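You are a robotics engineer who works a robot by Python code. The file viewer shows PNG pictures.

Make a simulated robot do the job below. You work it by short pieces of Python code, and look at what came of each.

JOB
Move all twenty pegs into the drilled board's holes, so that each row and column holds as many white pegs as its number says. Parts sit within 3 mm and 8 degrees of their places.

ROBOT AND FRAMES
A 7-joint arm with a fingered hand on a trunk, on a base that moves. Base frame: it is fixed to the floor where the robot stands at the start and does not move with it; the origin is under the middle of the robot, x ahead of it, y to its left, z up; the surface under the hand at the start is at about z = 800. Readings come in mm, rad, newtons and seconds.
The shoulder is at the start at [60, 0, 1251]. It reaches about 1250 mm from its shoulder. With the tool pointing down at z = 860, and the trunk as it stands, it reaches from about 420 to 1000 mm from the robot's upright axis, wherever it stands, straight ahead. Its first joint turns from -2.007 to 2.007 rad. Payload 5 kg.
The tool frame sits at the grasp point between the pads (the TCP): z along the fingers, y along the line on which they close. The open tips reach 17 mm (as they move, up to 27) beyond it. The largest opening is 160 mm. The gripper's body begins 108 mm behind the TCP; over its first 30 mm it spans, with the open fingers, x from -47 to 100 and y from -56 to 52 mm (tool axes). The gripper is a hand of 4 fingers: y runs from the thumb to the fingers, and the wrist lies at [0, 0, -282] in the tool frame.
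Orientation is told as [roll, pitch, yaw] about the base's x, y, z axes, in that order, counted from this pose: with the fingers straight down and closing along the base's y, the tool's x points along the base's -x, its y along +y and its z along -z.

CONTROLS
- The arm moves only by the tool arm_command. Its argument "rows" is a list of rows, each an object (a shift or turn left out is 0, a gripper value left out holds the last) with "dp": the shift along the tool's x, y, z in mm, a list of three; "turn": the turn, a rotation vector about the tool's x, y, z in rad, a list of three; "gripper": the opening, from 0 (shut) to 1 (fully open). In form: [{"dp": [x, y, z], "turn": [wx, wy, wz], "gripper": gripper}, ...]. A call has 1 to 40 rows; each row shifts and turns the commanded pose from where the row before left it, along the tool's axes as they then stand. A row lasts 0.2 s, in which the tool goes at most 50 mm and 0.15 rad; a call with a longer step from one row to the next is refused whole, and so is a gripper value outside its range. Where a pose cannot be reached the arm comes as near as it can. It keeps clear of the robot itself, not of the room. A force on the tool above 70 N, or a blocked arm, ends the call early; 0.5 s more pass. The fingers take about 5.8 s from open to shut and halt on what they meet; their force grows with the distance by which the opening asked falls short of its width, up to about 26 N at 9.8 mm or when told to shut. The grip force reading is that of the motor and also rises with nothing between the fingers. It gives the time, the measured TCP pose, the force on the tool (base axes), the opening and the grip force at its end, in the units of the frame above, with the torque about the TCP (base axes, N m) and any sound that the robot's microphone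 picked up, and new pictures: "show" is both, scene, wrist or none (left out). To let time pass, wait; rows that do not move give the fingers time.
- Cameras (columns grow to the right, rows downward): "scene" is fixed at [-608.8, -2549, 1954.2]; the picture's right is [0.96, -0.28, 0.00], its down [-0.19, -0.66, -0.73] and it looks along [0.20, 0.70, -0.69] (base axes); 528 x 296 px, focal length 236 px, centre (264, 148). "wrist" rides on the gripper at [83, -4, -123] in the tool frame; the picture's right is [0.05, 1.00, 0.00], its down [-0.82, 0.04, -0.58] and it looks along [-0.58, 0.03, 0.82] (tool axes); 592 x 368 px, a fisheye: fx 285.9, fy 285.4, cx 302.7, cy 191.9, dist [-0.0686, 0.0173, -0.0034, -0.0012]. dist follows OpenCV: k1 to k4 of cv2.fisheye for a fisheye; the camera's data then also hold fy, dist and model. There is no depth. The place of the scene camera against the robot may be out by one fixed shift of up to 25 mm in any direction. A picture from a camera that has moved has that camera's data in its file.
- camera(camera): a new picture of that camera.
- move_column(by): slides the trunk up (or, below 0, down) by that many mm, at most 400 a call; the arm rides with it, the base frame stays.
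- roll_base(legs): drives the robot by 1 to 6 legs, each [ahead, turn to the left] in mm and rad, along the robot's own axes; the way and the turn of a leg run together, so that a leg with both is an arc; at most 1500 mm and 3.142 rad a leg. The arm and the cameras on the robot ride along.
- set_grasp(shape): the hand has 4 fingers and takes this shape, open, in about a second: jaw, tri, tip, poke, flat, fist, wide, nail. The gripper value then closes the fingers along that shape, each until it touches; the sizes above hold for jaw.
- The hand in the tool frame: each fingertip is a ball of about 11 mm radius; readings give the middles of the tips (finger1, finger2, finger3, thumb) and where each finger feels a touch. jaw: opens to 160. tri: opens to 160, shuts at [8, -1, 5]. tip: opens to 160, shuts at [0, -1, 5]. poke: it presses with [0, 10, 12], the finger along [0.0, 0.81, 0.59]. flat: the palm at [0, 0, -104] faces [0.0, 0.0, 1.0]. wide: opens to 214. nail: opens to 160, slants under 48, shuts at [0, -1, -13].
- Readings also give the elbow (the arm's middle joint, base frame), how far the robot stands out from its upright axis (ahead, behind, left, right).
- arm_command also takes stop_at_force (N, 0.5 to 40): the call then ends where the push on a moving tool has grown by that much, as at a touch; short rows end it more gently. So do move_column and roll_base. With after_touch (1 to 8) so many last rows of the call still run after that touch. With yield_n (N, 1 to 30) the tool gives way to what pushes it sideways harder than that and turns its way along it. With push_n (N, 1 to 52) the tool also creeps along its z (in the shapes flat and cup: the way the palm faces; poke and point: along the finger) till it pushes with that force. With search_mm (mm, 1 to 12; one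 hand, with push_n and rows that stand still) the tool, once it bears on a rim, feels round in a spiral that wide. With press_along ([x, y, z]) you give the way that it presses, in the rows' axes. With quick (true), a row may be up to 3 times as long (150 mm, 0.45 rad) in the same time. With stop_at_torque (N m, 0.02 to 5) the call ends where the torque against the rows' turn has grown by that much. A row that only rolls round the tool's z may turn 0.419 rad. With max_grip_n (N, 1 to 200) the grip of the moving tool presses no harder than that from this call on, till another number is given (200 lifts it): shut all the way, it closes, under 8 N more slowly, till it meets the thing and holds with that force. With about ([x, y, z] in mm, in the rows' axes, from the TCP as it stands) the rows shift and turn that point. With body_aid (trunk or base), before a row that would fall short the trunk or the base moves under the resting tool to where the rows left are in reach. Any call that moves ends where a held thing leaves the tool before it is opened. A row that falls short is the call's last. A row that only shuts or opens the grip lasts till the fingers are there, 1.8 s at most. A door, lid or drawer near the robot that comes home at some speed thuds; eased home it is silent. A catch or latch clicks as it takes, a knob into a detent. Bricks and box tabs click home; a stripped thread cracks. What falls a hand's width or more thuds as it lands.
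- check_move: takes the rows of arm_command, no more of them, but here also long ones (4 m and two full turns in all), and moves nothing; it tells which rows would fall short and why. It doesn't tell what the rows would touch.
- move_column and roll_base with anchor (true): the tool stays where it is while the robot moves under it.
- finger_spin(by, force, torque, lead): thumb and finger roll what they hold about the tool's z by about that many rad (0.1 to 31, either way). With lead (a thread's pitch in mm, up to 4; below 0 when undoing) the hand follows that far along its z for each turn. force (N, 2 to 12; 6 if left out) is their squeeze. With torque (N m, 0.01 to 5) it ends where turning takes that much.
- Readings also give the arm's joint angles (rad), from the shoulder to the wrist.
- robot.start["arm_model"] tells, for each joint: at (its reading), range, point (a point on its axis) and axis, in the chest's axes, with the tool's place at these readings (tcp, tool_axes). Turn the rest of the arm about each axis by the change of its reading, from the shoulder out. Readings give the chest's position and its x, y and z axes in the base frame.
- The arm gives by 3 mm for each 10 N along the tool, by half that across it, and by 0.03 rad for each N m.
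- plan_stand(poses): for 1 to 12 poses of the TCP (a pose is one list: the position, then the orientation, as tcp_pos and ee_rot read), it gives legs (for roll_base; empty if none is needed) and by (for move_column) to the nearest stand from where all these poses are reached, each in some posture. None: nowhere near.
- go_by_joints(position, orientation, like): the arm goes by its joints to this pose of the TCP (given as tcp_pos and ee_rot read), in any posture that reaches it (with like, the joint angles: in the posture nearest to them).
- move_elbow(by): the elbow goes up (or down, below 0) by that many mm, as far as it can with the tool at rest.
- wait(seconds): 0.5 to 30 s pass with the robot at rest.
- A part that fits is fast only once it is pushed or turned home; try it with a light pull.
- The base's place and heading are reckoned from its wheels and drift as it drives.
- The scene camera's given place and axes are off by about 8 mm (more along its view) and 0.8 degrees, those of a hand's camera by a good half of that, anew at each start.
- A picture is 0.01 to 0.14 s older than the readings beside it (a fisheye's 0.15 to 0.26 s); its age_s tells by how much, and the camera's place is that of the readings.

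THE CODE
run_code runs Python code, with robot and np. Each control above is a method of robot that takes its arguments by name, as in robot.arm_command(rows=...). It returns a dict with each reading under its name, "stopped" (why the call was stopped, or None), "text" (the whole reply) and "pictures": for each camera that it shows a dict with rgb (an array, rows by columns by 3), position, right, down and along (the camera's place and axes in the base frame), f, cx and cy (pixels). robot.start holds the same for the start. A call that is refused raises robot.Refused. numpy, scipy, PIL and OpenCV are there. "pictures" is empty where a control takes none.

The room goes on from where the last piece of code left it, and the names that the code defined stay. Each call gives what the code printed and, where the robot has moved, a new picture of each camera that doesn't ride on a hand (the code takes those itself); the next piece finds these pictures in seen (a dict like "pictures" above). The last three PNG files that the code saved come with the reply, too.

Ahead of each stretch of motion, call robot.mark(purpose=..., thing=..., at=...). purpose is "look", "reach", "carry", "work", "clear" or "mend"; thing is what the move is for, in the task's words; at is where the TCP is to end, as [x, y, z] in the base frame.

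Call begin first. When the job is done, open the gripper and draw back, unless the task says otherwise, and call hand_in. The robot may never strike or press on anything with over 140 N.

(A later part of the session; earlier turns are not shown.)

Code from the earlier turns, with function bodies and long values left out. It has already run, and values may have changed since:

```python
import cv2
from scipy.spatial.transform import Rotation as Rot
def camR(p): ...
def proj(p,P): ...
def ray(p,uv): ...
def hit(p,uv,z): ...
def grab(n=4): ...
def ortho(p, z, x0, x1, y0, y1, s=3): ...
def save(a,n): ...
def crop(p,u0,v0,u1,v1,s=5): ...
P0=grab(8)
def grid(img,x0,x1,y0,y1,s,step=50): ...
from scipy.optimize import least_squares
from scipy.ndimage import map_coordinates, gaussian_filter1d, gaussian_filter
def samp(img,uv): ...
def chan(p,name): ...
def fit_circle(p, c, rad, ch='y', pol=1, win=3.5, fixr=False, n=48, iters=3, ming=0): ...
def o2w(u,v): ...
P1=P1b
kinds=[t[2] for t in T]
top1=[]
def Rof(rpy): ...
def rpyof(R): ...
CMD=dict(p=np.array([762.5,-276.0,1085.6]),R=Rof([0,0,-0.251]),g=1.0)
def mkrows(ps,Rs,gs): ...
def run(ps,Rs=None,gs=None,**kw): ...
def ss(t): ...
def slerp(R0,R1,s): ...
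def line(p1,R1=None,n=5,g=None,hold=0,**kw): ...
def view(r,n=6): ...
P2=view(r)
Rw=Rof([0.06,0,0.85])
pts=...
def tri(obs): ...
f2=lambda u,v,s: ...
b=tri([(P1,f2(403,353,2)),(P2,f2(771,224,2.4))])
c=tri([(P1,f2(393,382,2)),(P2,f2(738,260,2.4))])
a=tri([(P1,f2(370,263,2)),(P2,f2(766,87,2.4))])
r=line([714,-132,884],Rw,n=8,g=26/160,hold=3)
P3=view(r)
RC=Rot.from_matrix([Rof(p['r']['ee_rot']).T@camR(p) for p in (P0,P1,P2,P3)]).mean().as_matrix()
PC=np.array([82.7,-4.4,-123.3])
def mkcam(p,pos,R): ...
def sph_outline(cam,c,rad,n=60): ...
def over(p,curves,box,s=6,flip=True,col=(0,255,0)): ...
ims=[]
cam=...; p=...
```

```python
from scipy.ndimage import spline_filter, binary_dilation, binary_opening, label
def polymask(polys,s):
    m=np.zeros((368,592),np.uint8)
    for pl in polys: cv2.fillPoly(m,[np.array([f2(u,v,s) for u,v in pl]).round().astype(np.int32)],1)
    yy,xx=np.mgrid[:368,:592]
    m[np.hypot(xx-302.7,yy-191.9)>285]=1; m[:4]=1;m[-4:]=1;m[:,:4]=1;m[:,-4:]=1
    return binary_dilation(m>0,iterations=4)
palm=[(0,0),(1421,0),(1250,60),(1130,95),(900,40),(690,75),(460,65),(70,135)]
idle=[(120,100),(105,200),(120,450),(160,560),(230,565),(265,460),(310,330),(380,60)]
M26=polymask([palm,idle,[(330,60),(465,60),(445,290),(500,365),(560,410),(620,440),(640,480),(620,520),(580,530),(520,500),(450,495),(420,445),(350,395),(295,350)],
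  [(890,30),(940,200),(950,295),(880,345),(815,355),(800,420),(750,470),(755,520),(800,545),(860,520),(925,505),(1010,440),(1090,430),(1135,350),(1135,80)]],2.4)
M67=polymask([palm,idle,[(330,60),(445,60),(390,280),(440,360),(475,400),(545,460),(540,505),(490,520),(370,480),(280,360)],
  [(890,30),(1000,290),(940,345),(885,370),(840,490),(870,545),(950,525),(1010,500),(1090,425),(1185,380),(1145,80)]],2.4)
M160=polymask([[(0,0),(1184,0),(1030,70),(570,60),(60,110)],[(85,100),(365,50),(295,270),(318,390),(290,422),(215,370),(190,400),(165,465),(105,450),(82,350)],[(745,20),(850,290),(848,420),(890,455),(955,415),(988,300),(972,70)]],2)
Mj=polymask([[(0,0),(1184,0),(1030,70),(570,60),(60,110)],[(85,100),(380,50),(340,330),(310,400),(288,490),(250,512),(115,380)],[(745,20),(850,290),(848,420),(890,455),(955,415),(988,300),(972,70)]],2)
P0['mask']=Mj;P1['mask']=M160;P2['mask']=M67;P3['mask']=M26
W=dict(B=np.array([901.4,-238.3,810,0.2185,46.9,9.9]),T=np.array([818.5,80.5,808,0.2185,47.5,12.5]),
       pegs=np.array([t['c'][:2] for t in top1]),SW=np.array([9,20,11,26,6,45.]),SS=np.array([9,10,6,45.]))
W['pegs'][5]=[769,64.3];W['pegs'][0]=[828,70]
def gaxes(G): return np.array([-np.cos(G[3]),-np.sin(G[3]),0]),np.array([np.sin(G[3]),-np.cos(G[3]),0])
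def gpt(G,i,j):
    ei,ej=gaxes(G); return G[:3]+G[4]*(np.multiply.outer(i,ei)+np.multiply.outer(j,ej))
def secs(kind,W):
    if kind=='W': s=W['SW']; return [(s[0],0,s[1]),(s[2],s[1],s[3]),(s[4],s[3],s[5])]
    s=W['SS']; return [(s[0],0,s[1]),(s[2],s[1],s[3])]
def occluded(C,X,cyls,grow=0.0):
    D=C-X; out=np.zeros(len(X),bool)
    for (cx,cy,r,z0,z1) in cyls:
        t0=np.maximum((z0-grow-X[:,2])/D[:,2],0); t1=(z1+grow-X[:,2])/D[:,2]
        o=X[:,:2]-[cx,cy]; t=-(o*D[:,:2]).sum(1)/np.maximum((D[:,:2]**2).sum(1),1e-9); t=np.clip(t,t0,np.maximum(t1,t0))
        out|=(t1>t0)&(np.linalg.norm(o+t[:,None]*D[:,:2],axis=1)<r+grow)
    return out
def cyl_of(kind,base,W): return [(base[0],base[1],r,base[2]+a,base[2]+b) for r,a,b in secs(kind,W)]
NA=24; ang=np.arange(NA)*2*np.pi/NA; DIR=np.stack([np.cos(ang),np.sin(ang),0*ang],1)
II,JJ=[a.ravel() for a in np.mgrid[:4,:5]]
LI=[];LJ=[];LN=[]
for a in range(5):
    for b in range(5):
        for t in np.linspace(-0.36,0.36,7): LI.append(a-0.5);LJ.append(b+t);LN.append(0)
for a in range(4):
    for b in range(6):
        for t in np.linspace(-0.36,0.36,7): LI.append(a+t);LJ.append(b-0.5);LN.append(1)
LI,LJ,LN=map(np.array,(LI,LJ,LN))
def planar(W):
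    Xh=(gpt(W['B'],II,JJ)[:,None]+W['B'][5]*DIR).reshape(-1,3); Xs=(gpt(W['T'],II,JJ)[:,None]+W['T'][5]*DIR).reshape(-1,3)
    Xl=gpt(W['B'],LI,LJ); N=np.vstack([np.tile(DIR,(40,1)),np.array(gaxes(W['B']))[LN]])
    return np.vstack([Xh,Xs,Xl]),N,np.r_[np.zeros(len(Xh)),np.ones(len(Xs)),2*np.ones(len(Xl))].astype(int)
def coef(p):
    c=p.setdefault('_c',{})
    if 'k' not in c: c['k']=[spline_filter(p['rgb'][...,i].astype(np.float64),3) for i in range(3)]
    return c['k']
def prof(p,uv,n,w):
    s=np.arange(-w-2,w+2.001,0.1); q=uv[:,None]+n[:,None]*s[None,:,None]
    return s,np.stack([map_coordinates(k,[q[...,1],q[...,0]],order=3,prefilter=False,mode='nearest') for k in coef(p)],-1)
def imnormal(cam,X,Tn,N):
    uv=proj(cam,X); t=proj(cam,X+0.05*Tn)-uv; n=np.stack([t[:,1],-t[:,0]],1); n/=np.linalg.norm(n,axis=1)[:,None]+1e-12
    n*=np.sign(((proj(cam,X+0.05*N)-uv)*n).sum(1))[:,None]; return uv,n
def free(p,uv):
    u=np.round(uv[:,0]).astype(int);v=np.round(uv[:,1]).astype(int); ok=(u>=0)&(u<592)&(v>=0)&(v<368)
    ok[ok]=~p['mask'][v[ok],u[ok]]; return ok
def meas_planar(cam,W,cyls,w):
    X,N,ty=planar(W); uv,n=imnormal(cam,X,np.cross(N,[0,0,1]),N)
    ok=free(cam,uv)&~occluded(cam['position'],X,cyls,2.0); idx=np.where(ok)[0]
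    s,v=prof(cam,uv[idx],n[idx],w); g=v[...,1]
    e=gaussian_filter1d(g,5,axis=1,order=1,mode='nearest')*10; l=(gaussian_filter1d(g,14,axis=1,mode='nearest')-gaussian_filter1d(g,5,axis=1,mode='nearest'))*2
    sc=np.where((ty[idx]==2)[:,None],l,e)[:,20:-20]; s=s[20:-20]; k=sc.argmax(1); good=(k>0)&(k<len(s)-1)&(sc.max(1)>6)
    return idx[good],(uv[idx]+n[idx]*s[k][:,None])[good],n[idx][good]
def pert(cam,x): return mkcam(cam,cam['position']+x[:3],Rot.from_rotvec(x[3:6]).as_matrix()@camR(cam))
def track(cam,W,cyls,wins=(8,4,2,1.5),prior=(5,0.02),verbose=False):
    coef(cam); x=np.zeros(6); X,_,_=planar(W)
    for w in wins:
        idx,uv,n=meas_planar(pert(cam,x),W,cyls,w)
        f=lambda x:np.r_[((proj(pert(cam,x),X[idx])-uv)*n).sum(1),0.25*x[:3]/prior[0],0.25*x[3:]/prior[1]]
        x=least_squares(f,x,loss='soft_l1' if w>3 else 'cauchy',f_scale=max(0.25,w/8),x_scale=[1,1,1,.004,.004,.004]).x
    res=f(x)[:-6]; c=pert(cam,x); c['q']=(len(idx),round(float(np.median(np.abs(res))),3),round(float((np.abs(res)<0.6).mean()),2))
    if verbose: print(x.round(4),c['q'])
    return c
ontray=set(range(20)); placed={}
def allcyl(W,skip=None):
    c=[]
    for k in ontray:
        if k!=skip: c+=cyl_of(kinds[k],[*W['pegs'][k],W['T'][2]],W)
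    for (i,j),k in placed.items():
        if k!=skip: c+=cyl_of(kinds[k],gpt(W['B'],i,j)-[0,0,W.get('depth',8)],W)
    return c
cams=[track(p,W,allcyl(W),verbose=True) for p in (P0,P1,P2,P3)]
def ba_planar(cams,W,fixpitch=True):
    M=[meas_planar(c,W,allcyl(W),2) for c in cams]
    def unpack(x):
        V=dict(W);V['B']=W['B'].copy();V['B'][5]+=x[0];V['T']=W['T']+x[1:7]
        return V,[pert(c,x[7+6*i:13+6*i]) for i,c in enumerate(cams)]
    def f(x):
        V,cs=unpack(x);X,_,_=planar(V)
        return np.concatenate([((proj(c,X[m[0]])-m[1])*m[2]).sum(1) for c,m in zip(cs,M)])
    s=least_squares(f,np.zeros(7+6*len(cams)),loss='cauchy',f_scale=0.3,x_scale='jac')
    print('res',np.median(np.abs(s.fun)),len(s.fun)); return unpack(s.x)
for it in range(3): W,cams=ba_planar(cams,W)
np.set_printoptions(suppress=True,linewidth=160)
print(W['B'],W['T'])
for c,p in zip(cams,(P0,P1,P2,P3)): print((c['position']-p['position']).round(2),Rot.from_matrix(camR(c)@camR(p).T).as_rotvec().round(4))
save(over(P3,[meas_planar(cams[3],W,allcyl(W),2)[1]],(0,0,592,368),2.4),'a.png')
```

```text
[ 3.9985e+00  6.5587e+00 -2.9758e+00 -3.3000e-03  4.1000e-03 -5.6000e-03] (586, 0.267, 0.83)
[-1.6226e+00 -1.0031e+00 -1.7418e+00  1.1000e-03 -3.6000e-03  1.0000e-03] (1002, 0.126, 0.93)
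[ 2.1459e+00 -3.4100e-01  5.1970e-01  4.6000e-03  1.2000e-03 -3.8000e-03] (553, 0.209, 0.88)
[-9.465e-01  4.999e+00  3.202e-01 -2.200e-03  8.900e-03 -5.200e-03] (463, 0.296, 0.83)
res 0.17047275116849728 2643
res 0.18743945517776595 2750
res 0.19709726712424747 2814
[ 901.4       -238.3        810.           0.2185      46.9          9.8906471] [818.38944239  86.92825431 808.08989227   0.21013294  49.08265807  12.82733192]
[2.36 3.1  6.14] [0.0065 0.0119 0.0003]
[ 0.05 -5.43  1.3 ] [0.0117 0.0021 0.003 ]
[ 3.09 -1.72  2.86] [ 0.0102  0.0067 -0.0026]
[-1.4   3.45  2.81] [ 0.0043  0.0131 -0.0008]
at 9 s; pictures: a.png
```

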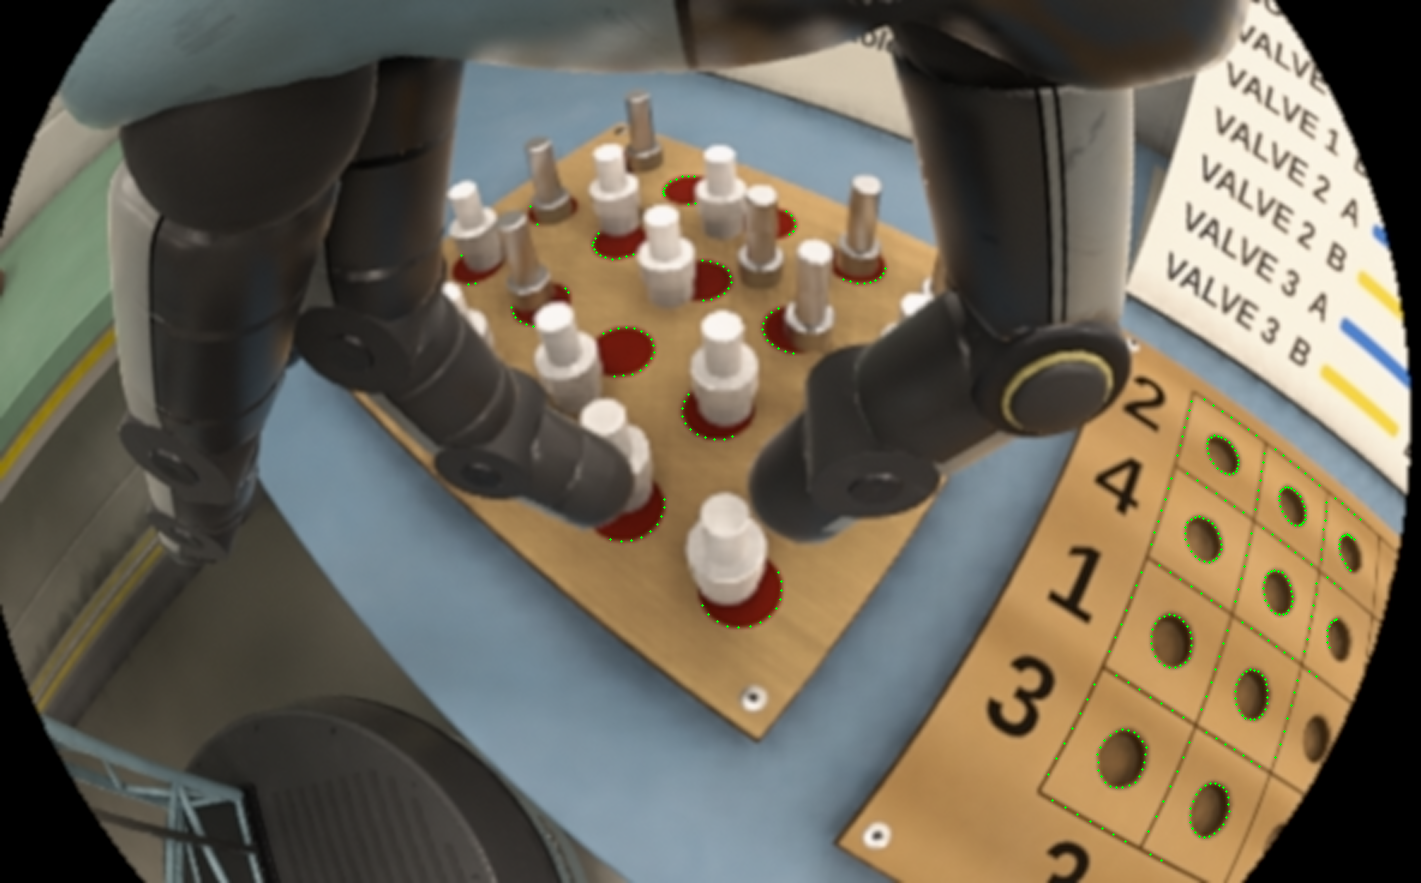

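```python
W['so']=np.zeros((20,3))
def planar(W):
    Xh=(gpt(W['B'],II,JJ)[:,None]+W['B'][5]*DIR).reshape(-1,3); Xs=((gpt(W['T'],II,JJ)+W['so'])[:,None]+W['T'][5]*DIR).reshape(-1,3)
    Xl=gpt(W['B'],LI,LJ); N=np.vstack([np.tile(DIR,(40,1)),np.array(gaxes(W['B']))[LN]])
    return np.vstack([Xh,Xs,Xl]),N,np.r_[np.zeros(len(Xh)),np.ones(len(Xs)),2*np.ones(len(Xl))].astype(int)
def ba_planar(cams,W,w=2,intr=False):
    M=[meas_planar(c,W,allcyl(W),w) for c in cams]; n0=48
    def unpack(x):
        V=dict(W);V['B']=W['B'].copy();V['B'][5]+=x[0];V['T']=W['T'].copy();V['T'][2]+=x[1];V['T'][5]+=x[2]
        V['so']=W['so']+np.c_[x[3:43].reshape(20,2),np.zeros(20)]
        cs=[pert(c,x[n0+6*i:n0+6+6*i]) for i,c in enumerate(cams)]
        if intr:
            for c in cs: c['f']+=x[43];c['fy']+=x[44];c['cx']+=x[45];c['cy']+=x[46];c['dist']=c['dist']+[x[47]*0.01,0,0,0]
        return V,cs
    def f(x):
        V,cs=unpack(x);X,_,_=planar(V)
        return np.concatenate([((proj(c,X[m[0]])-m[1])*m[2]).sum(1) for c,m in zip(cs,M)]+[0.03*x[3:48]])
    s=least_squares(f,np.zeros(n0+6*len(cams)),loss='cauchy',f_scale=0.3,x_scale='jac',max_nfev=40)
    ty=planar(W)[2]; tt=np.concatenate([ty[m[0]] for m in M]); rr=s.fun[:len(tt)]
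    print('res',[(np.median(np.abs(rr[tt==t])).round(3),(tt==t).sum()) for t in range(3)],s.x[43:48].round(2)); return unpack(s.x)
for w in (4,3,2,2): W,cams=ba_planar(cams,W,w)
print(W['B'],W['T']);print(W['so'][:,0].reshape(4,5).round(1));print(W['so'][:,1].reshape(4,5).round(1))
for c,p in zip(cams,(P0,P1,P2,P3)): print((c['position']-p['position']).round(2),Rot.from_matrix(camR(c)@camR(p).T).as_rotvec().round(4))
_=ba_planar(cams,W,2,True)
```

```text
res [(np.float64(0.154), np.int64(1162)), (np.float64(0.103), np.int64(796)), (np.float64(0.121), np.int64(848))] [ 0. -0. -0.  0. -0.]
res [(np.float64(0.191), np.int64(1168)), (np.float64(0.099), np.int64(802)), (np.float64(0.104), np.int64(849))] [-0.  0.  0. -0.  0.]
res [(np.float64(0.191), np.int64(1168)), (np.float64(0.098), np.int64(803)), (np.float64(0.101), np.int64(848))] [-0. -0. -0. -0.  0.]
res [(np.float64(0.193), np.int64(1168)), (np.float64(0.099), np.int64(804)), (np.float64(0.102), np.int64(848))] [ 0.  0. -0.  0. -0.]
[ 901.4        -238.3         810.            0.2185       46.9           9.87464675] [818.38944239  86.92825431 808.57749373   0.21013294  49.08265807  12.86263711]
[[ 1.1  1.1  1.2  1.4  1.6]
 [-0.2  0.4  0.3  0.6  0.6]
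 [-0.7 -0.7 -0.5 -0.2 -0. ]
 [-1.5 -1.3 -1.2 -0.9 -0.9]]
[[-2.7 -1.9 -0.8  0.1  1.4]
 [-2.7 -2.3 -1.3 -0.4  0.4]
 [-3.7 -2.8 -1.9 -0.9  0.1]
 [-4.4 -3.7 -2.6 -1.5 -0.5]]
[-0.81  0.31  0.94] [0.0098 0.0005 0.0018]
[-1.12 -4.42  0.15] [ 0.0092 -0.0012  0.0027]
[ 1.46 -1.19  0.91] [ 0.0073 -0.0001 -0.0021]
[-2.07  3.27  1.53] [ 0.0037  0.0085 -0.    ]
res [(np.float64(0.153), np.int64(1168)), (np.float64(0.096), np.int64(804)), (np.float64(0.111), np.int64(848))] [-0.94 -1.16  0.72  1.74  0.21]
at 9 s; pictures: none, as the robot has not moved
```

```python
sp=gpt(W['T'],II,JJ)+W['so']
s=least_squares(lambda x:(gpt(np.r_[x[0],x[1],W['T'][2],x[2],x[3]],II,JJ)-sp).ravel(),[818,84,0.21,48]); print(s.x,np.abs(s.fun).max(),s.fun.std())
W['T']=np.r_[s.x[0],s.x[1],W['T'][2],s.x[2],s.x[3],W['T'][5]]; W['so']*=0
def peg_edges(kind,C,W,na=36):
    # peg frame (base at origin, z up); C camera in the peg frame. returns X,T,N,tag
    S=secs(kind,W); a0=np.arctan2(C[1],C[0]); a=a0+np.arange(na)*2*np.pi/na; d=np.stack([np.cos(a),np.sin(a),0*a],1); t=np.cross([0,0,1],d); Z=np.array([0,0,1.])
    X=[];Tn=[];N=[];tag=[]
    for si,(r,z0,z1) in enumerate(S):
        X.append(d*r+Z*z1);Tn.append(t);N.append(d);tag+=[10*si+1]*na
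        if si==0: X.append(d*r+Z*z0);Tn.append(t);N.append(d);tag+=[0]*na
        b=np.arccos(min(1,r/max(np.hypot(C[0],C[1]),1e-6)))
        for sg in (1,-1):
            e=np.array([np.cos(a0+sg*b),np.sin(a0+sg*b),0]); n=3 if (kind=='W' and si==1) else (5 if (kind=='S' and si==0) else 10)
            zz=z0+(z1-z0)*(np.arange(n)+.5)/n
            X.append(e*r+zz[:,None]*Z);Tn.append(np.tile(Z,(n,1)));N.append(np.tile(e,(n,1)));tag+=[10*si+2]*n
    return np.vstack(X),np.vstack(Tn),np.vstack(N),np.array(tag)
def peg_world(kind,cam,W,base,Rp=None):
    Rp=np.eye(3) if Rp is None else Rp
    X,Tn,N,tag=peg_edges(kind,Rp.T@(cam['position']-base),W)
    return X@Rp.T+base,Tn@Rp.T,N@Rp.T,tag,X
def meas_peg(kind,cam,W,base,cyls,w,Rp=None,thr=7):
    Rp=np.eye(3) if Rp is None else Rp
    X,Tn,N,tag,Xl=peg_world(kind,cam,W,base,Rp); uv,n=imnormal(cam,X,Tn,N)
    ok=free(cam,uv)&~occluded(cam['position'],X,cyls,1.5)&~occluded(Rp.T@(cam['position']-base),Xl,cyl_of(kind,[0,0,0],W),-0.02)
    idx=np.where(ok)[0]
    if len(idx)==0: return idx,np.zeros((0,2)),np.zeros((0,2))
    s,v=prof(cam,uv[idx],n[idx],w); e=gaussian_filter1d(v,5,axis=1,order=1,mode='nearest')*10
    sc=np.sqrt((e**2).mean(-1))[:,20:-20]; s=s[20:-20]; k=sc.argmax(1); good=(k>0)&(k<len(s)-1)&(sc.max(1)>thr)
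    return idx[good],(uv[idx]+n[idx]*s[k][:,None])[good],n[idx][good]
def ba_pegs(cams,W,w,shape=True):
    ks=sorted(ontray); bs=lambda V,k:np.array([*V['pegs'][k],V['T'][2]])
    M={(ci,k):meas_peg(kinds[k],c,W,bs(W,k),allcyl(W,k),w) for ci,c in enumerate(cams) for k in ks}
    def unpack(x):
        V=dict(W);V['pegs']=W['pegs']+x[10:].reshape(20,2)
        if shape: V['SW']=W['SW']+x[:6];V['SS']=W['SS']+x[6:10]
        return V
    def f(x):
        V=unpack(x)
        return np.concatenate([((proj(cams[ci],peg_world(kinds[k],cams[ci],V,bs(V,k))[0][m[0]])-m[1])*m[2]).sum(1) for (ci,k),m in M.items() if len(m[0])]+[0.1*x])
    s=least_squares(f,np.zeros(50),loss='cauchy',f_scale=0.35,max_nfev=12)
    print('res',np.median(np.abs(s.fun)),len(s.fun)); return unpack(s.x),M
cams=[track(c,W,allcyl(W),wins=(2,1.5),verbose=True) for c in cams]
for w in (3,2,1.5): W,M=ba_pegs(cams,W,w); print(W['SW'].round(2),W['SS'].round(2))
print(W['pegs'].round(1))
save(over(P3,[m[1] for (ci,k),m in M.items() if ci==3],(200,95,420,340),5),'a.png')
```

```text
[817.34091324  85.26154976   0.21779329  48.88713453] 2.1918524081135047 0.9224444335200785
[ 1.7313  0.2106  1.3512  0.      0.0042 -0.0006] (605, 0.204, 0.84)
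[ 0.3484 -0.0506  0.0165  0.      0.0008  0.0001] (1086, 0.105, 0.9)
[ 1.2333  0.0299  0.6298  0.0004  0.0038 -0.0013] (626, 0.202, 0.86)
[ 0.6905  0.5967  0.3776 -0.0016  0.0029 -0.0016] (481, 0.277, 0.87)
res 0.29802085966600267 6682
[ 9.4  20.32 11.34 23.1   6.56 42.29] [ 8.84  9.69  6.06 43.27]
res 0.2565252221727279 6300
[ 9.51 20.34 11.4  23.05  6.61 42.29] [ 9.18 10.05  6.12 43.29]
res 0.223741485043428 6241
[ 9.5  20.33 11.4  23.03  6.59 42.28] [ 9.32 10.2   6.12 43.21]
[[ 828.7   73.2]
 [ 821.7    0.7]
 [ 812.8  -35.2]
 [ 851.   -57. ]
 [ 856.4  -99.8]
 [ 769.1   68.8]
 [ 788.6   37.2]
 [ 776.8  -18.8]
 [ 803.8  -73.3]
 [ 812.5 -114.8]
 [ 727.    63.7]
 [ 732.1   21.7]
 [ 718.3  -37.7]
 [ 756.6  -78.7]
 [ 775.7 -116.5]
 [ 684.9   47.4]
 [ 692.8    2.5]
 [ 685.   -45.5]
 [ 708.1  -83.2]
 [ 714.6 -130.5]]
at 9 s; pictures: a.png
```

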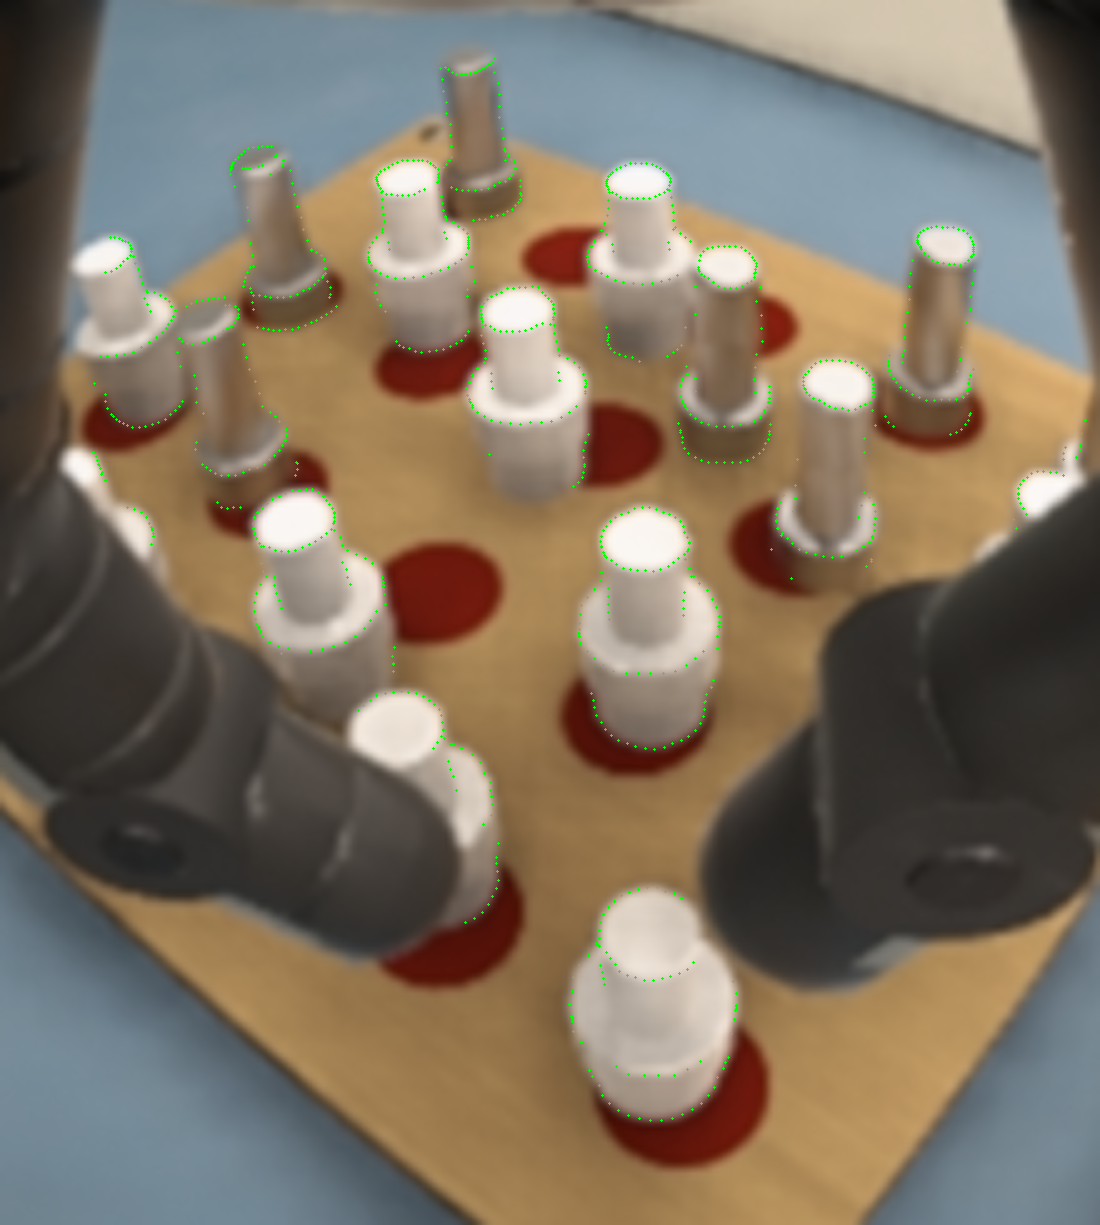

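```python
def regrid(W,sp):
    def mk(x):
        G=np.r_[x[0],x[1],W['T'][2],x[2],x[3],W['T'][5]]; return G,gpt(G,II*x[4]/x[3],JJ)
    s=least_squares(lambda x:(mk(x)[1]-sp).ravel(),[818,84,0.21,48,50]); print(s.x,np.abs(s.fun).max().round(2),s.fun.std().round(2))
    G,q=mk(s.x); W['T']=G; W['so']=q-gpt(G,II,JJ)
regrid(W,sp)
GAM=1.0
def coef(p):
    c=p.setdefault('_c',{})
    if ('k',GAM) not in c: c['k',GAM]=[spline_filter(255*(np.clip(p['rgb'][...,i].astype(np.float64),0,255)/255)**GAM,3) for i in range(3)]
    return c['k',GAM]
out={}
for GAM in (1.0,2.2):
    V=dict(W); cs=[track(c,V,allcyl(V),wins=(3,2,1.5)) for c in cams]
    V,cs=ba_planar(cs,V,2); regrid(V,gpt(V['T'],II,JJ)+V['so'])
    cs=[track(c,V,allcyl(V),wins=(2,1.5),verbose=True) for c in cs]
    for w in (2.5,2,1.5): V,M=ba_pegs(cs,V,w)
    print(GAM,V['B'].round(3),V['T'].round(3),V['SW'].round(2),V['SS'].round(2)); out[GAM]=(V,cs)
```

```text
[819.26756639  84.26595695   0.21779887  48.19273714  49.99817036] 0.55 0.12
res [(np.float64(0.129), np.int64(1167)), (np.float64(0.083), np.int64(824)), (np.float64(0.105), np.int64(849))] [-0. -0.  0. -0.  0.]
[819.34098506  84.07251191   0.21738514  48.15244863  49.99521267] 0.43 0.1
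[ 0.1513  0.2335  0.1019 -0.0004  0.0004 -0.0001] (621, 0.102, 0.99)
[ 0.0846 -0.0665  0.057   0.0002  0.0002  0.    ] (1085, 0.1, 1.0)
[ 0.0273  0.0041  0.0871  0.      0.0002 -0.0001] (640, 0.102, 1.0)
[-0.0408 -0.0541 -0.0127  0.0003 -0.0003 -0.    ] (498, 0.197, 0.97)
res 0.23254774109179854 6428
res 0.20557981748658777 6270
res 0.20296994105985053 6226
1.0 [ 901.4   -238.3    810.       0.218   46.9      9.877] [819.341  84.073 808.706   0.217  48.152  12.852] [ 9.53 20.26 11.4  22.96  6.6  42.13] [ 9.34 10.23  6.14 43.06]
res [(np.float64(0.14), np.int64(1167)), (np.float64(0.073), np.int64(814)), (np.float64(0.102), np.int64(849))] [-0.  0. -0.  0. -0.]
[819.26210967  83.9286519    0.21839489  48.11564004  49.9805518 ] 0.52 0.11
[ 0.2205  0.1024  0.2305 -0.0002  0.0006  0.    ] (625, 0.101, 1.0)
[-0.05   -0.081  -0.0238  0.0002 -0.0001 -0.    ] (1086, 0.1, 1.0)
[-0.0019 -0.2046  0.021   0.0005 -0.      0.0002] (645, 0.104, 1.0)
[-0.0592 -0.2795 -0.0881  0.0009 -0.0005  0.0004] (508, 0.188, 0.98)
res 0.20881370963826043 6343
res 0.19687998624842817 6194
res 0.19179603055345393 6132
2.2 [ 901.4   -238.3    810.       0.218   46.9     10.366] [819.262  83.929 808.117   0.218  48.116  13.548] [ 9.17 20.46 11.11 22.66  6.32 41.7 ] [ 9.09 10.56  5.87 43.43]
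at 9 s; pictures: none, as the robot has not moved
```

```python
GAM=2.2; W,cams=out[2.2]
for c in cams[1:]:
    print(Rot.from_matrix(c['cmd'][1].T@camR(c)@RC.T).as_rotvec().round(4), Rot.from_matrix(Rof(c['r']['ee_rot']).T@camR(c)@RC.T).as_rotvec().round(4))
RX=Rot.from_matrix([c['cmd'][1].T@camR(c) for c in (cams[1],cams[3])]).mean().as_matrix()
A=cams[3]['cmd'][1]-cams[1]['cmd'][1]; b=(cams[3]['position']-cams[1]['position'])-(cams[3]['cmd'][0]-cams[1]['cmd'][0])-A@np.array([0,0,-128])
print('xy from yaw change',np.linalg.solve(A[:2,:2],b[:2]),'dz',b[2]-A[2,:2]@np.linalg.solve(A[:2,:2],b[:2]))
# fingertip outlines
def tip_edges(p,cam,t,rad,a0,a1,w=5):
    o=sph_outline(cam,t,rad,72); c=proj(cam,np.array(t)); k=np.arange(a0//5,a1//5+1)%72; uv=o[k]; n=uv-c; n/=np.linalg.norm(n,axis=1)[:,None]
    s,v=prof(p,uv,n,w); v=255*(np.clip(v,0,255)/255)**(1/GAM*1.5); e=np.sqrt((gaussian_filter1d(v,5,axis=1,order=1)**2).sum(-1))[:,20:-20]; kk=e.argmax(1)
    return uv+n*s[20:-20][kk][:,None]
PX=PC+[-4.5,0.5,-6]
for it in range(3):
    E=[]
    for p in (P1,P2,P3):
        cam=mkcam(p,PX,RX); ft=p['r']['fingertips']
        E.append((p,ft[1],0,tip_edges(p,cam,ft[1],10.5,170,280,4))); E.append((p,ft[3],1,tip_edges(p,cam,ft[3],12,260,370,4)))
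    def f(x):
        o=[]
        for p,t,k,uv in E:
            d=ray(mkcam(p,x[:3],RX),uv); o.append(np.linalg.norm(np.cross(d,np.array(t)-x[:3]),axis=1)-x[3+k])
        return np.concatenate(o)
    s=least_squares(f,np.r_[PX,11,11],loss='soft_l1',f_scale=0.4); PX=s.x[:3]; print(s.x.round(2),s.fun.std())
ims=[]
for p in (P1,P2,P3):
    cam=mkcam(p,PX,RX)
    ims.append(over(p,[sph_outline(cam,t,11) for t in p['r']['fingertips']],(100,120,560,215),3))
save(np.vstack(ims),'a.png')
```

```text
[-0.0087  0.     -0.0008] [-0.0087  0.001  -0.0018]
[-0.0063 -0.0013  0.005 ] [-0.0074 -0.0032  0.0039]
[-0.0046 -0.0007 -0.0011] [-0.0066 -0.0006 -0.0031]
xy from yaw change [74.26264419 -5.22190775] dz 0.8067535711530058
[  76.56   -4.87 -127.77    9.8    12.8 ] 0.9062649411660545
[  76.42   -5.15 -127.99    9.74   12.58] 0.823498526341103
[  76.41   -5.24 -127.88    9.85   12.61] 0.8281016104797703
at 9 s; pictures: a.png
```

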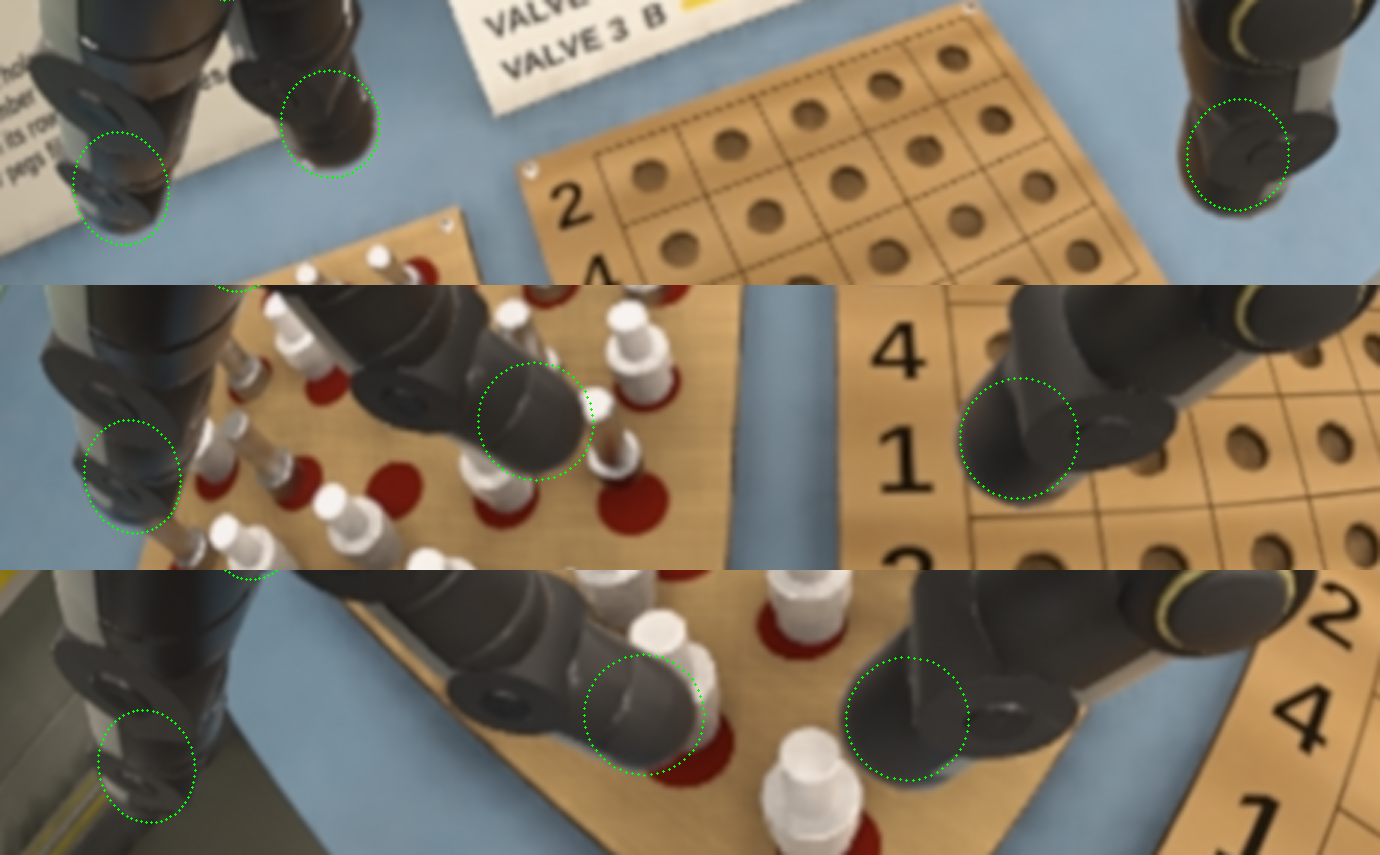

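```python
PX=np.array([75.8,-5.2,-127.5]); PINCH=np.array([0,0,5.])
def toolof(cam):
    R=camR(cam)@RX.T; return cam['position']-R@PX,R
tc=mkcam(P3,PX,RX)
def onx(uv,x): d=ray(tc,uv); return PX+d*(x-PX[0])/d[0]
for nm,uv,x in [('f dip',(480,472),11),('f dip edge',(436,462),11),('f pip',(350,350),12),('t dip',(875,485),13),('t edge',(940,472),13),('t pip',(1057,390),15)]: print(nm,onx(f2(*uv,2.4),x).round(1))
for c in (cams[1],cams[3]):
    p,R=toolof(c); print(p.round(2),rpyof(R).round(4),(p-c['cmd'][0]).round(2))
print('peg in tool',R.T@(np.array([*W['pegs'][19],844])-p))
```

```text
f dip [ 11.   41.4 -15.6]
f dip edge [ 11.   50.2 -18.4]
f pip [ 12.   54.5 -53.5]
t dip [ 13.  -34.6 -20.6]
t edge [ 13.  -46.  -25.8]
t pip [ 15.  -57.6 -53.7]
[ 754.31 -276.58 1081.17] [ 0.002   0.0003 -0.2512] [-8.19 -0.58 -4.43]
[ 705.58 -131.43  880.39] [ 0.058  -0.0004  0.8501] [-8.42  0.57 -3.61]
peg in tool [-6.2393809  -8.22338598 35.97467441]
at 9 s; pictures: none, as the robot has not moved
```

```python
def handpts(op=26):
    d=(op-26)/2; segs=[((0,23+d,6.4,10.5),(0,41.4+d*.8,-15.6,11.5)),((0,41.4+d*.8,-15.6,11.5),(0,54.5,-53.5,13)),((0,-24.8-d,4,12.3),(0,-34.6-d*.8,-20.6,13.5)),((0,-34.6-d*.8,-20.6,13.5),(0,-57.6,-53.7,16)),
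      ((30,119,-9,10.5),(30,100,-35,12)),((-30,119,-9,10.5),(-30,100,-35,12))]
    return np.vstack([np.linspace(a,b,10) for a,b in segs])
def clearance(p,R,cyls,op=26):
    if not cyls: return 99.
    H=handpts(op); X=H[:,:3]@R.T+p; C=np.array(cyls)
    dr=np.maximum(np.linalg.norm(X[:,None,:2]-C[None,:,:2],axis=2)-C[None,:,2],0); dz=np.maximum(np.maximum(X[:,None,2]-C[None,:,4],C[None,:,3]-X[:,None,2]),0)
    return float((np.hypot(dr,dz)-H[:,3:4]).min())
Rw=Rof([0.085,0,0.85]); GH=36.0
def grasp_tcp(k,R=None): R=Rw if R is None else R; return np.array([*W['pegs'][k],W['T'][2]+GH])-R@PINCH
left=set(range(20)); order=[]
cy=lambda S:[c for k in S for c in cyl_of(kinds[k],[*W['pegs'][k],W['T'][2]],W)]
pref=[19,15,16,17,18,10,11,12,13,14,5,6,7,8,9,0,1,2,3,4]
while left:
    cl={k:clearance(grasp_tcp(k),Rw,cy(left-{k})) for k in left}
    k=next((k for k in pref if k in left and cl[k]>7.5),max(cl,key=cl.get)); order.append(k); left.remove(k); print(k,kinds[k],round(cl[k],1),end=' | ')
SOL=['WSWSS','WSWWW','SSWSS','WSWSW']
A=np.array([[c=='W' for c in r] for r in SOL]); print(A.sum(1),A.sum(0))
```

```text
19 W 15.0 | 10 W 10.1 | 9 W 8.9 | 0 S 27.4 | 4 S 11.6 | 11 S 7.0 | 15 S 9.9 | 8 S 13.0 | 12 W 3.8 | 16 W 23.0 | 1 W 2.8 | 14 S 2.1 | 13 W 19.0 | 18 W 1.1 | 17 S 63.2 | 3 S -0.8 | 2 S -2.2 | 7 W 30.9 | 6 W -4.5 | 5 S 99.0 | [2 4 1 3] [3 0 4 1 2]
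at 9 s; pictures: none, as the robot has not moved
```

```python
def clear2(p,R,cyls,op=26):
    if not cyls: return 99.,99.
    H=handpts(op); X=H[:,:3]@R.T+p; C=np.array(cyls)
    dr=np.maximum(np.linalg.norm(X[:,None,:2]-C[None,:,:2],axis=2)-C[None,:,2],0); dz=np.maximum(np.maximum(X[:,None,2]-C[None,:,4],C[None,:,3]-X[:,None,2]),0)
    d=(np.hypot(dr,dz)-H[:,3:4]).min(1); return float(d[:40].min()),float(d[40:].min())
ROLL=0.085
RY=lambda y:Rof([ROLL,0,y])
def plan_order(pref,left,y0=0.75,thr=8):
    left=set(left);o=[]
    while left:
        best=None
        for rank,k in enumerate([k for k in pref if k in left]):
            for y in np.arange(0.05,1.16,0.05):
                c=clear2(grasp_tcp(k,RY(y)),RY(y),cy(left-{k}))
                sc=min(c[0],thr)*3+min(c[0],12)*0.4-rank*0.8-abs(y-y0)*6
                if best is None or sc>best[0]: best=(sc,k,round(float(y),2),c)
        o.append(best[1:]); left.remove(best[1])
    return o
print(clear2(grasp_tcp(19),Rw,cy(set(range(19)))))
for pref in ([18,17,16,15,14,13,12,11,10,9,8,7,6,5,4,3,2,1,0],[14,9,4,18,13,8,3,17,12,7,2,16,11,6,1,15,10,5,0]):
    o=plan_order(pref,range(19)); print([(k,kinds[k],y,round(c[0],1),round(c[1],1)) for k,y,c in o])
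for y in (0.55,0.65,0.75,0.85):
    cyl=[c for i in range(4) for j in range(5) if (i,j)!=(1,3) for c in cyl_of('W',gpt(W['B'],i,j)-[0,0,9],W)]
    print(y,clear2(gpt(W['B'],1,3)+[0,0,GH-9]-RY(y)@PINCH,RY(y),cyl))
```

```text
(15.038068458327187, 27.056413551399466)
[(18, 'W', 1.15, 8.3, 55.7), (17, 'S', 0.7, 12.0, 38.7), (16, 'W', 1.15, 9.1, 65.1), (15, 'S', 0.55, 12.2, 95.5), (11, 'S', 0.8, 9.9, 59.2), (10, 'W', 0.75, 15.3, 110.6), (12, 'W', 0.35, 11.5, 49.4), (9, 'W', 0.85, 8.9, 21.8), (8, 'S', 0.75, 12.2, 29.5), (14, 'S', 1.15, 10.2, 59.5), (13, 'W', 0.75, 36.7, 65.4), (7, 'W', 0.25, 12.1, 22.7), (4, 'S', 0.85, 12.2, 22.8), (3, 'S', 0.35, 12.3, 7.9), (2, 'S', 0.75, 14.4, 8.2), (0, 'S', 0.75, 30.5, 56.9), (1, 'W', 0.2, 11.5, 27.2), (6, 'W', 1.15, 3.5, 61.1), (5, 'S', 0.75, 99.0, 99.0)]
[(4, 'S', 0.85, 11.6, 13.6), (9, 'W', 0.85, 8.9, 14.3), (8, 'S', 0.75, 14.7, 9.3), (14, 'S', 1.15, 10.2, 6.1), (13, 'W', 0.7, 7.9, 15.1), (3, 'S', 0.35, 12.3, 7.9), (18, 'W', 1.15, 9.0, 55.7), (17, 'S', 0.7, 12.0, 38.7), (12, 'W', 1.15, 11.2, 44.3), (16, 'W', 0.85, 12.2, 56.6), (11, 'S', 0.75, 8.9, 46.2), (7, 'W', 0.25, 12.1, 16.0), (2, 'S', 0.75, 14.4, 8.2), (15, 'S', 0.75, 22.1, 103.3), (10, 'W', 0.75, 15.3, 110.6), (0, 'S', 0.75, 30.5, 56.9), (1, 'W', 0.2, 11.5, 27.2), (6, 'W', 1.15, 3.5, 61.1), (5, 'S', 0.75, 99.0, 99.0)]
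0.55 (2.1416224154086176, 13.020463230992078)
0.65 (4.507012063514258, 10.971534144504133)
0.75 (7.130006201377279, 8.574705750076227)
0.85 (9.917334132158613, 10.621922107247677)
at 9 s; pictures: none, as the robot has not moved
```

```python
def offs(cam):
    p,R=toolof(cam); return (p+R@PINCH)-(cam['cmd'][0]+cam['cmd'][1]@PINCH)
OFF=offs(cams[3]); print(OFF)
def descend_path(p1,R1,n=6,nxy=3):
    p0=CMD['p'];R0=CMD['R'];ps=[];Rs=[]
    for i in range(1,n+1):
        a=ss(i/nxy);b=ss(i/n); ps.append(p0+(p1-p0)*[a,a,b]);Rs.append(slerp(R0,R1,a))
    return ps,Rs
def locate(p,skip=None,extra=[],mask=None):
    p['mask']=M26 if mask is None else mask
    c0=mkcam(p,p['cmd'][0]+OFF+p['cmd'][1]@PX,p['cmd'][1]@RX)
    c=track(c0,W,allcyl(W,skip)+extra,wins=(6,3,2,1.5),prior=(3,0.004)); p['cam']=(c['position'],camR(c))
    t,R=toolof(c); print('q',c['q'],'off',offs(c).round(2),'drot',Rot.from_matrix(R@p['cmd'][1].T).as_rotvec().round(4))
    return c
tgt=grasp_tcp(19,Rw)-OFF
robot.mark(purpose="reach",thing="white peg",at=tgt.tolist())
ps,Rs=descend_path(tgt,Rw)
r=run(ps+[tgt]*3,Rs+[Rw]*3); print(r['text'])
P4=view(r); c4=locate(P4)
p,R=toolof(c4); print('peg in tool',R.T@(np.array([*W['pegs'][19],W['T'][2]+GH])-p))
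save(crop(P4,0,0,592,368,2.4)[::-1,::-1],'b.png')
save(over(P4,[proj(c4,peg_world('W',c4,W,np.array([*W['pegs'][19],W['T'][2]]))[0])]+[sph_outline(mkcam(P4,PX,RX),t,11) for t in r['fingertips']],(220,80,390,220),7),'a.png')
```

```text
[-8.41217193  0.56687677 -3.61207891]
clock: 10.6
tcp_pos: [722.7, -131.9, 852.7]
ee_rot: [0.088, -0.006, 0.85]
ft_force: [0.5, -0.5, -0.4]
mean force: [0.03, 0.0, 0.02]
moment: [-0.01, -0.02, 0.0]
opening: 25.9
finger_force: 0.1
shape: tip
fingertips: [[29.7, 119.4, -10.2], [-0.1, 22.9, 6.4], [-31.0, 118.3, -9.7], [-0.2, -24.8, 4.0]]
joint angles: [0.335, 0.834, 0.426, 2.159, -0.798, 0.382, -1.929]
elbow: [573.6, -240.4, 1556.6]
joints allow a turn about the tool's z of: [6.283, -1.396]
trunk travel left (down, up): [-606.0, 384.0]
robot x, y, heading: [177.0, -19.1, -0.257]
stands out: [643.0, 310.0, 350.0, 350.0]
chest position: [176.6, -21.3, 1250.6]
chest axes: [[0.9686, -0.2487, -0.0001], [0.2487, 0.9686, 0.0], [0.0001, 0.0, 1.0]]
q (407, 0.197, 0.95) off [-8.23 -0.9  -3.12] drot [ 0.0049 -0.0011 -0.0014]
peg in tool [-0.97800013  1.05490508  5.59066233]
at 11 s; pictures: scene, b.png, a.png
```

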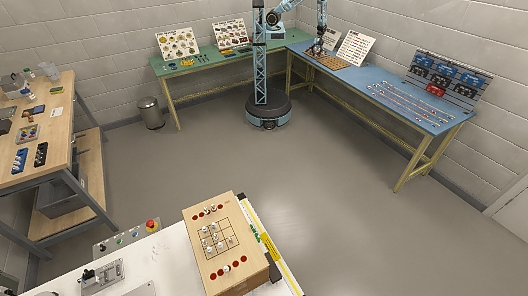

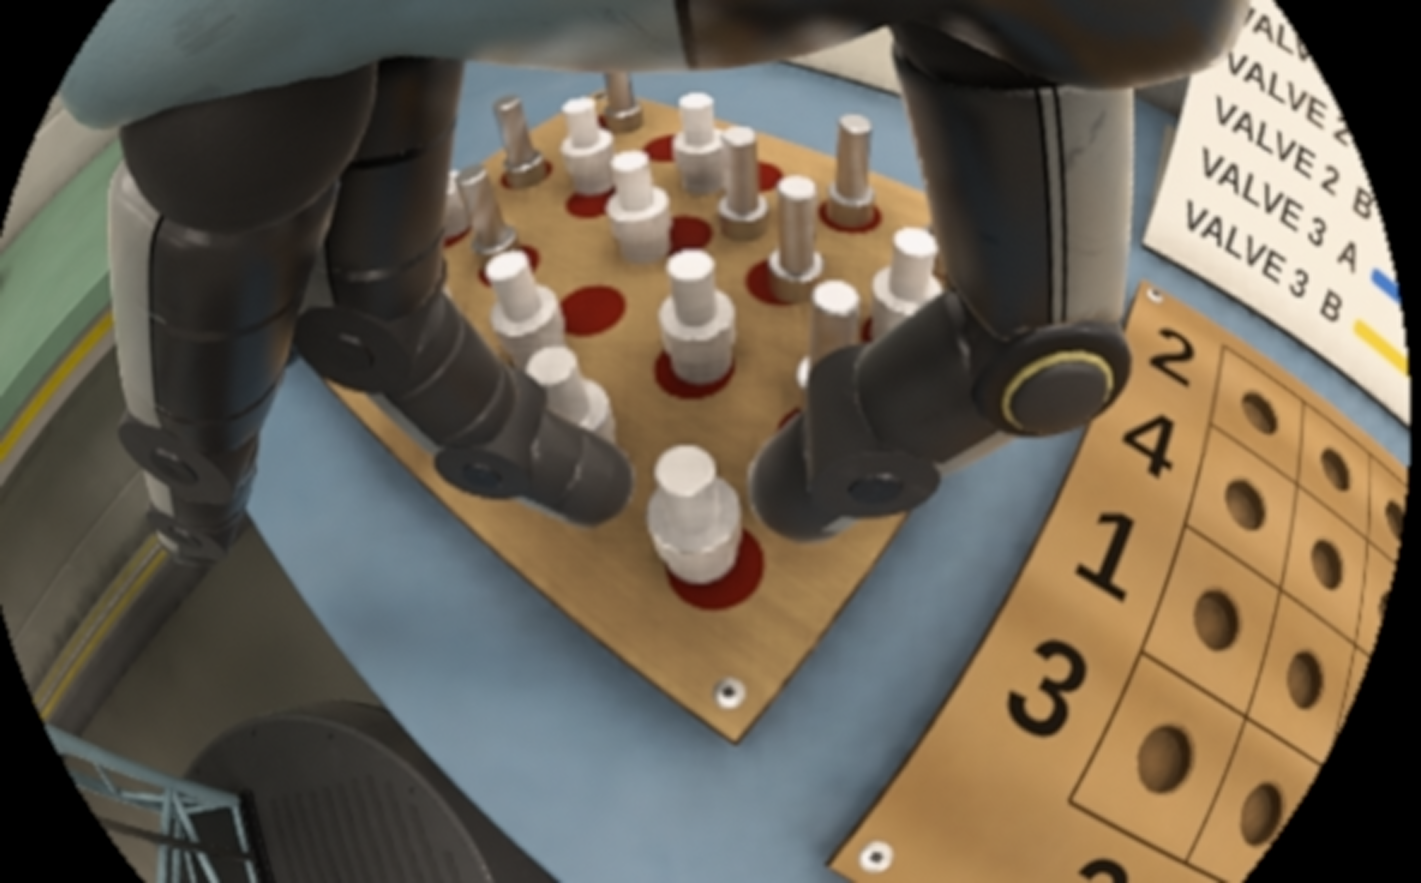

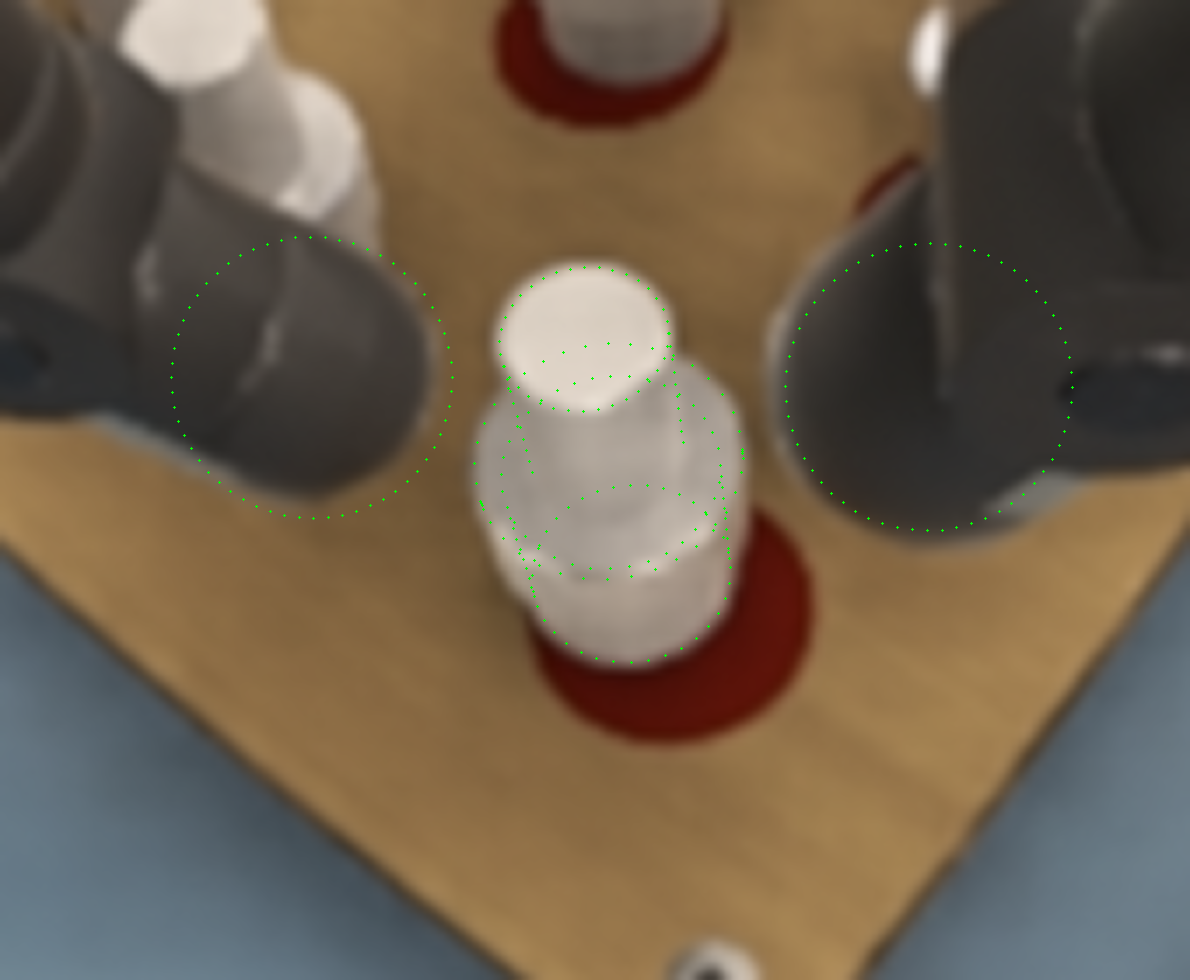

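```python
OFF=offs(c4); tgt=grasp_tcp(19,Rw)-OFF
r=run([tgt]*4,None,0.0,max_grip_n=8); print(r['text'])
P5=view(r)
M12=polymask([palm,idle,[(330,60),(475,60),(460,290),(525,365),(585,410),(645,445),(660,480),(645,520),(605,533),(520,505),(450,495),(420,445),(350,400),(295,350)],
  [(885,30),(925,200),(930,295),(860,340),(790,355),(775,420),(730,465),(727,510),(770,548),(860,525),(925,505),(1010,445),(1090,435),(1135,350),(1135,80)]],2.4)
c5=locate(P5,mask=M12)
p,R=toolof(c5); print('peg in tool',R.T@(np.array([*W['pegs'][19],W['T'][2]+GH])-p))
save(crop(P5,0,0,592,368,2.4)[::-1,::-1],'b.png')
save(over(P5,[proj(c5,peg_world('W',c5,W,np.array([*W['pegs'][19],W['T'][2]]))[0])]+[sph_outline(mkcam(P5,PX,RX),t,11) for t in r['fingertips']],(220,80,390,220),7),'a.png')
```

```text
clock: 11.9
tcp_pos: [722.8, -130.0, 852.4]
ee_rot: [0.086, -0.003, 0.848]
ft_force: [0.5, 0.4, 0.2]
mean force: [0.16, -0.15, 0.09]
moment: [0.0, -0.03, -0.01]
opening: 9.6
finger_force: 7.5
shape: tip
fingertips: [[30.2, 120.3, -10.0], [0.6, 13.0, 6.0], [-29.8, 120.3, -10.6], [0.2, -18.7, 4.3]]
touch: [-, [0.1, 5.5, 5.3], -, [-0.3, -8.3, 3.5]]
joint angles: [0.332, 0.836, 0.424, 2.159, -0.799, 0.38, -1.925]
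elbow: [576.0, -239.9, 1556.5]
joints allow a turn about the tool's z of: [6.283, -1.396]
trunk travel left (down, up): [-606.0, 384.0]
robot x, y, heading: [177.0, -19.1, -0.257]
stands out: [643.0, 310.0, 350.0, 350.0]
chest position: [176.7, -21.3, 1250.6]
chest axes: [[0.9686, -0.2486, -0.0001], [0.2486, 0.9686, 0.0], [0.0001, 0.0, 1.0]]
q (388, 0.196, 0.95) off [-7.55 -0.96 -3.66] drot [ 0.0048 -0.0019 -0.0014]
peg in tool [0.39978369 0.5941345  4.50598348]
at 12 s; pictures: scene, b.png, a.png
```

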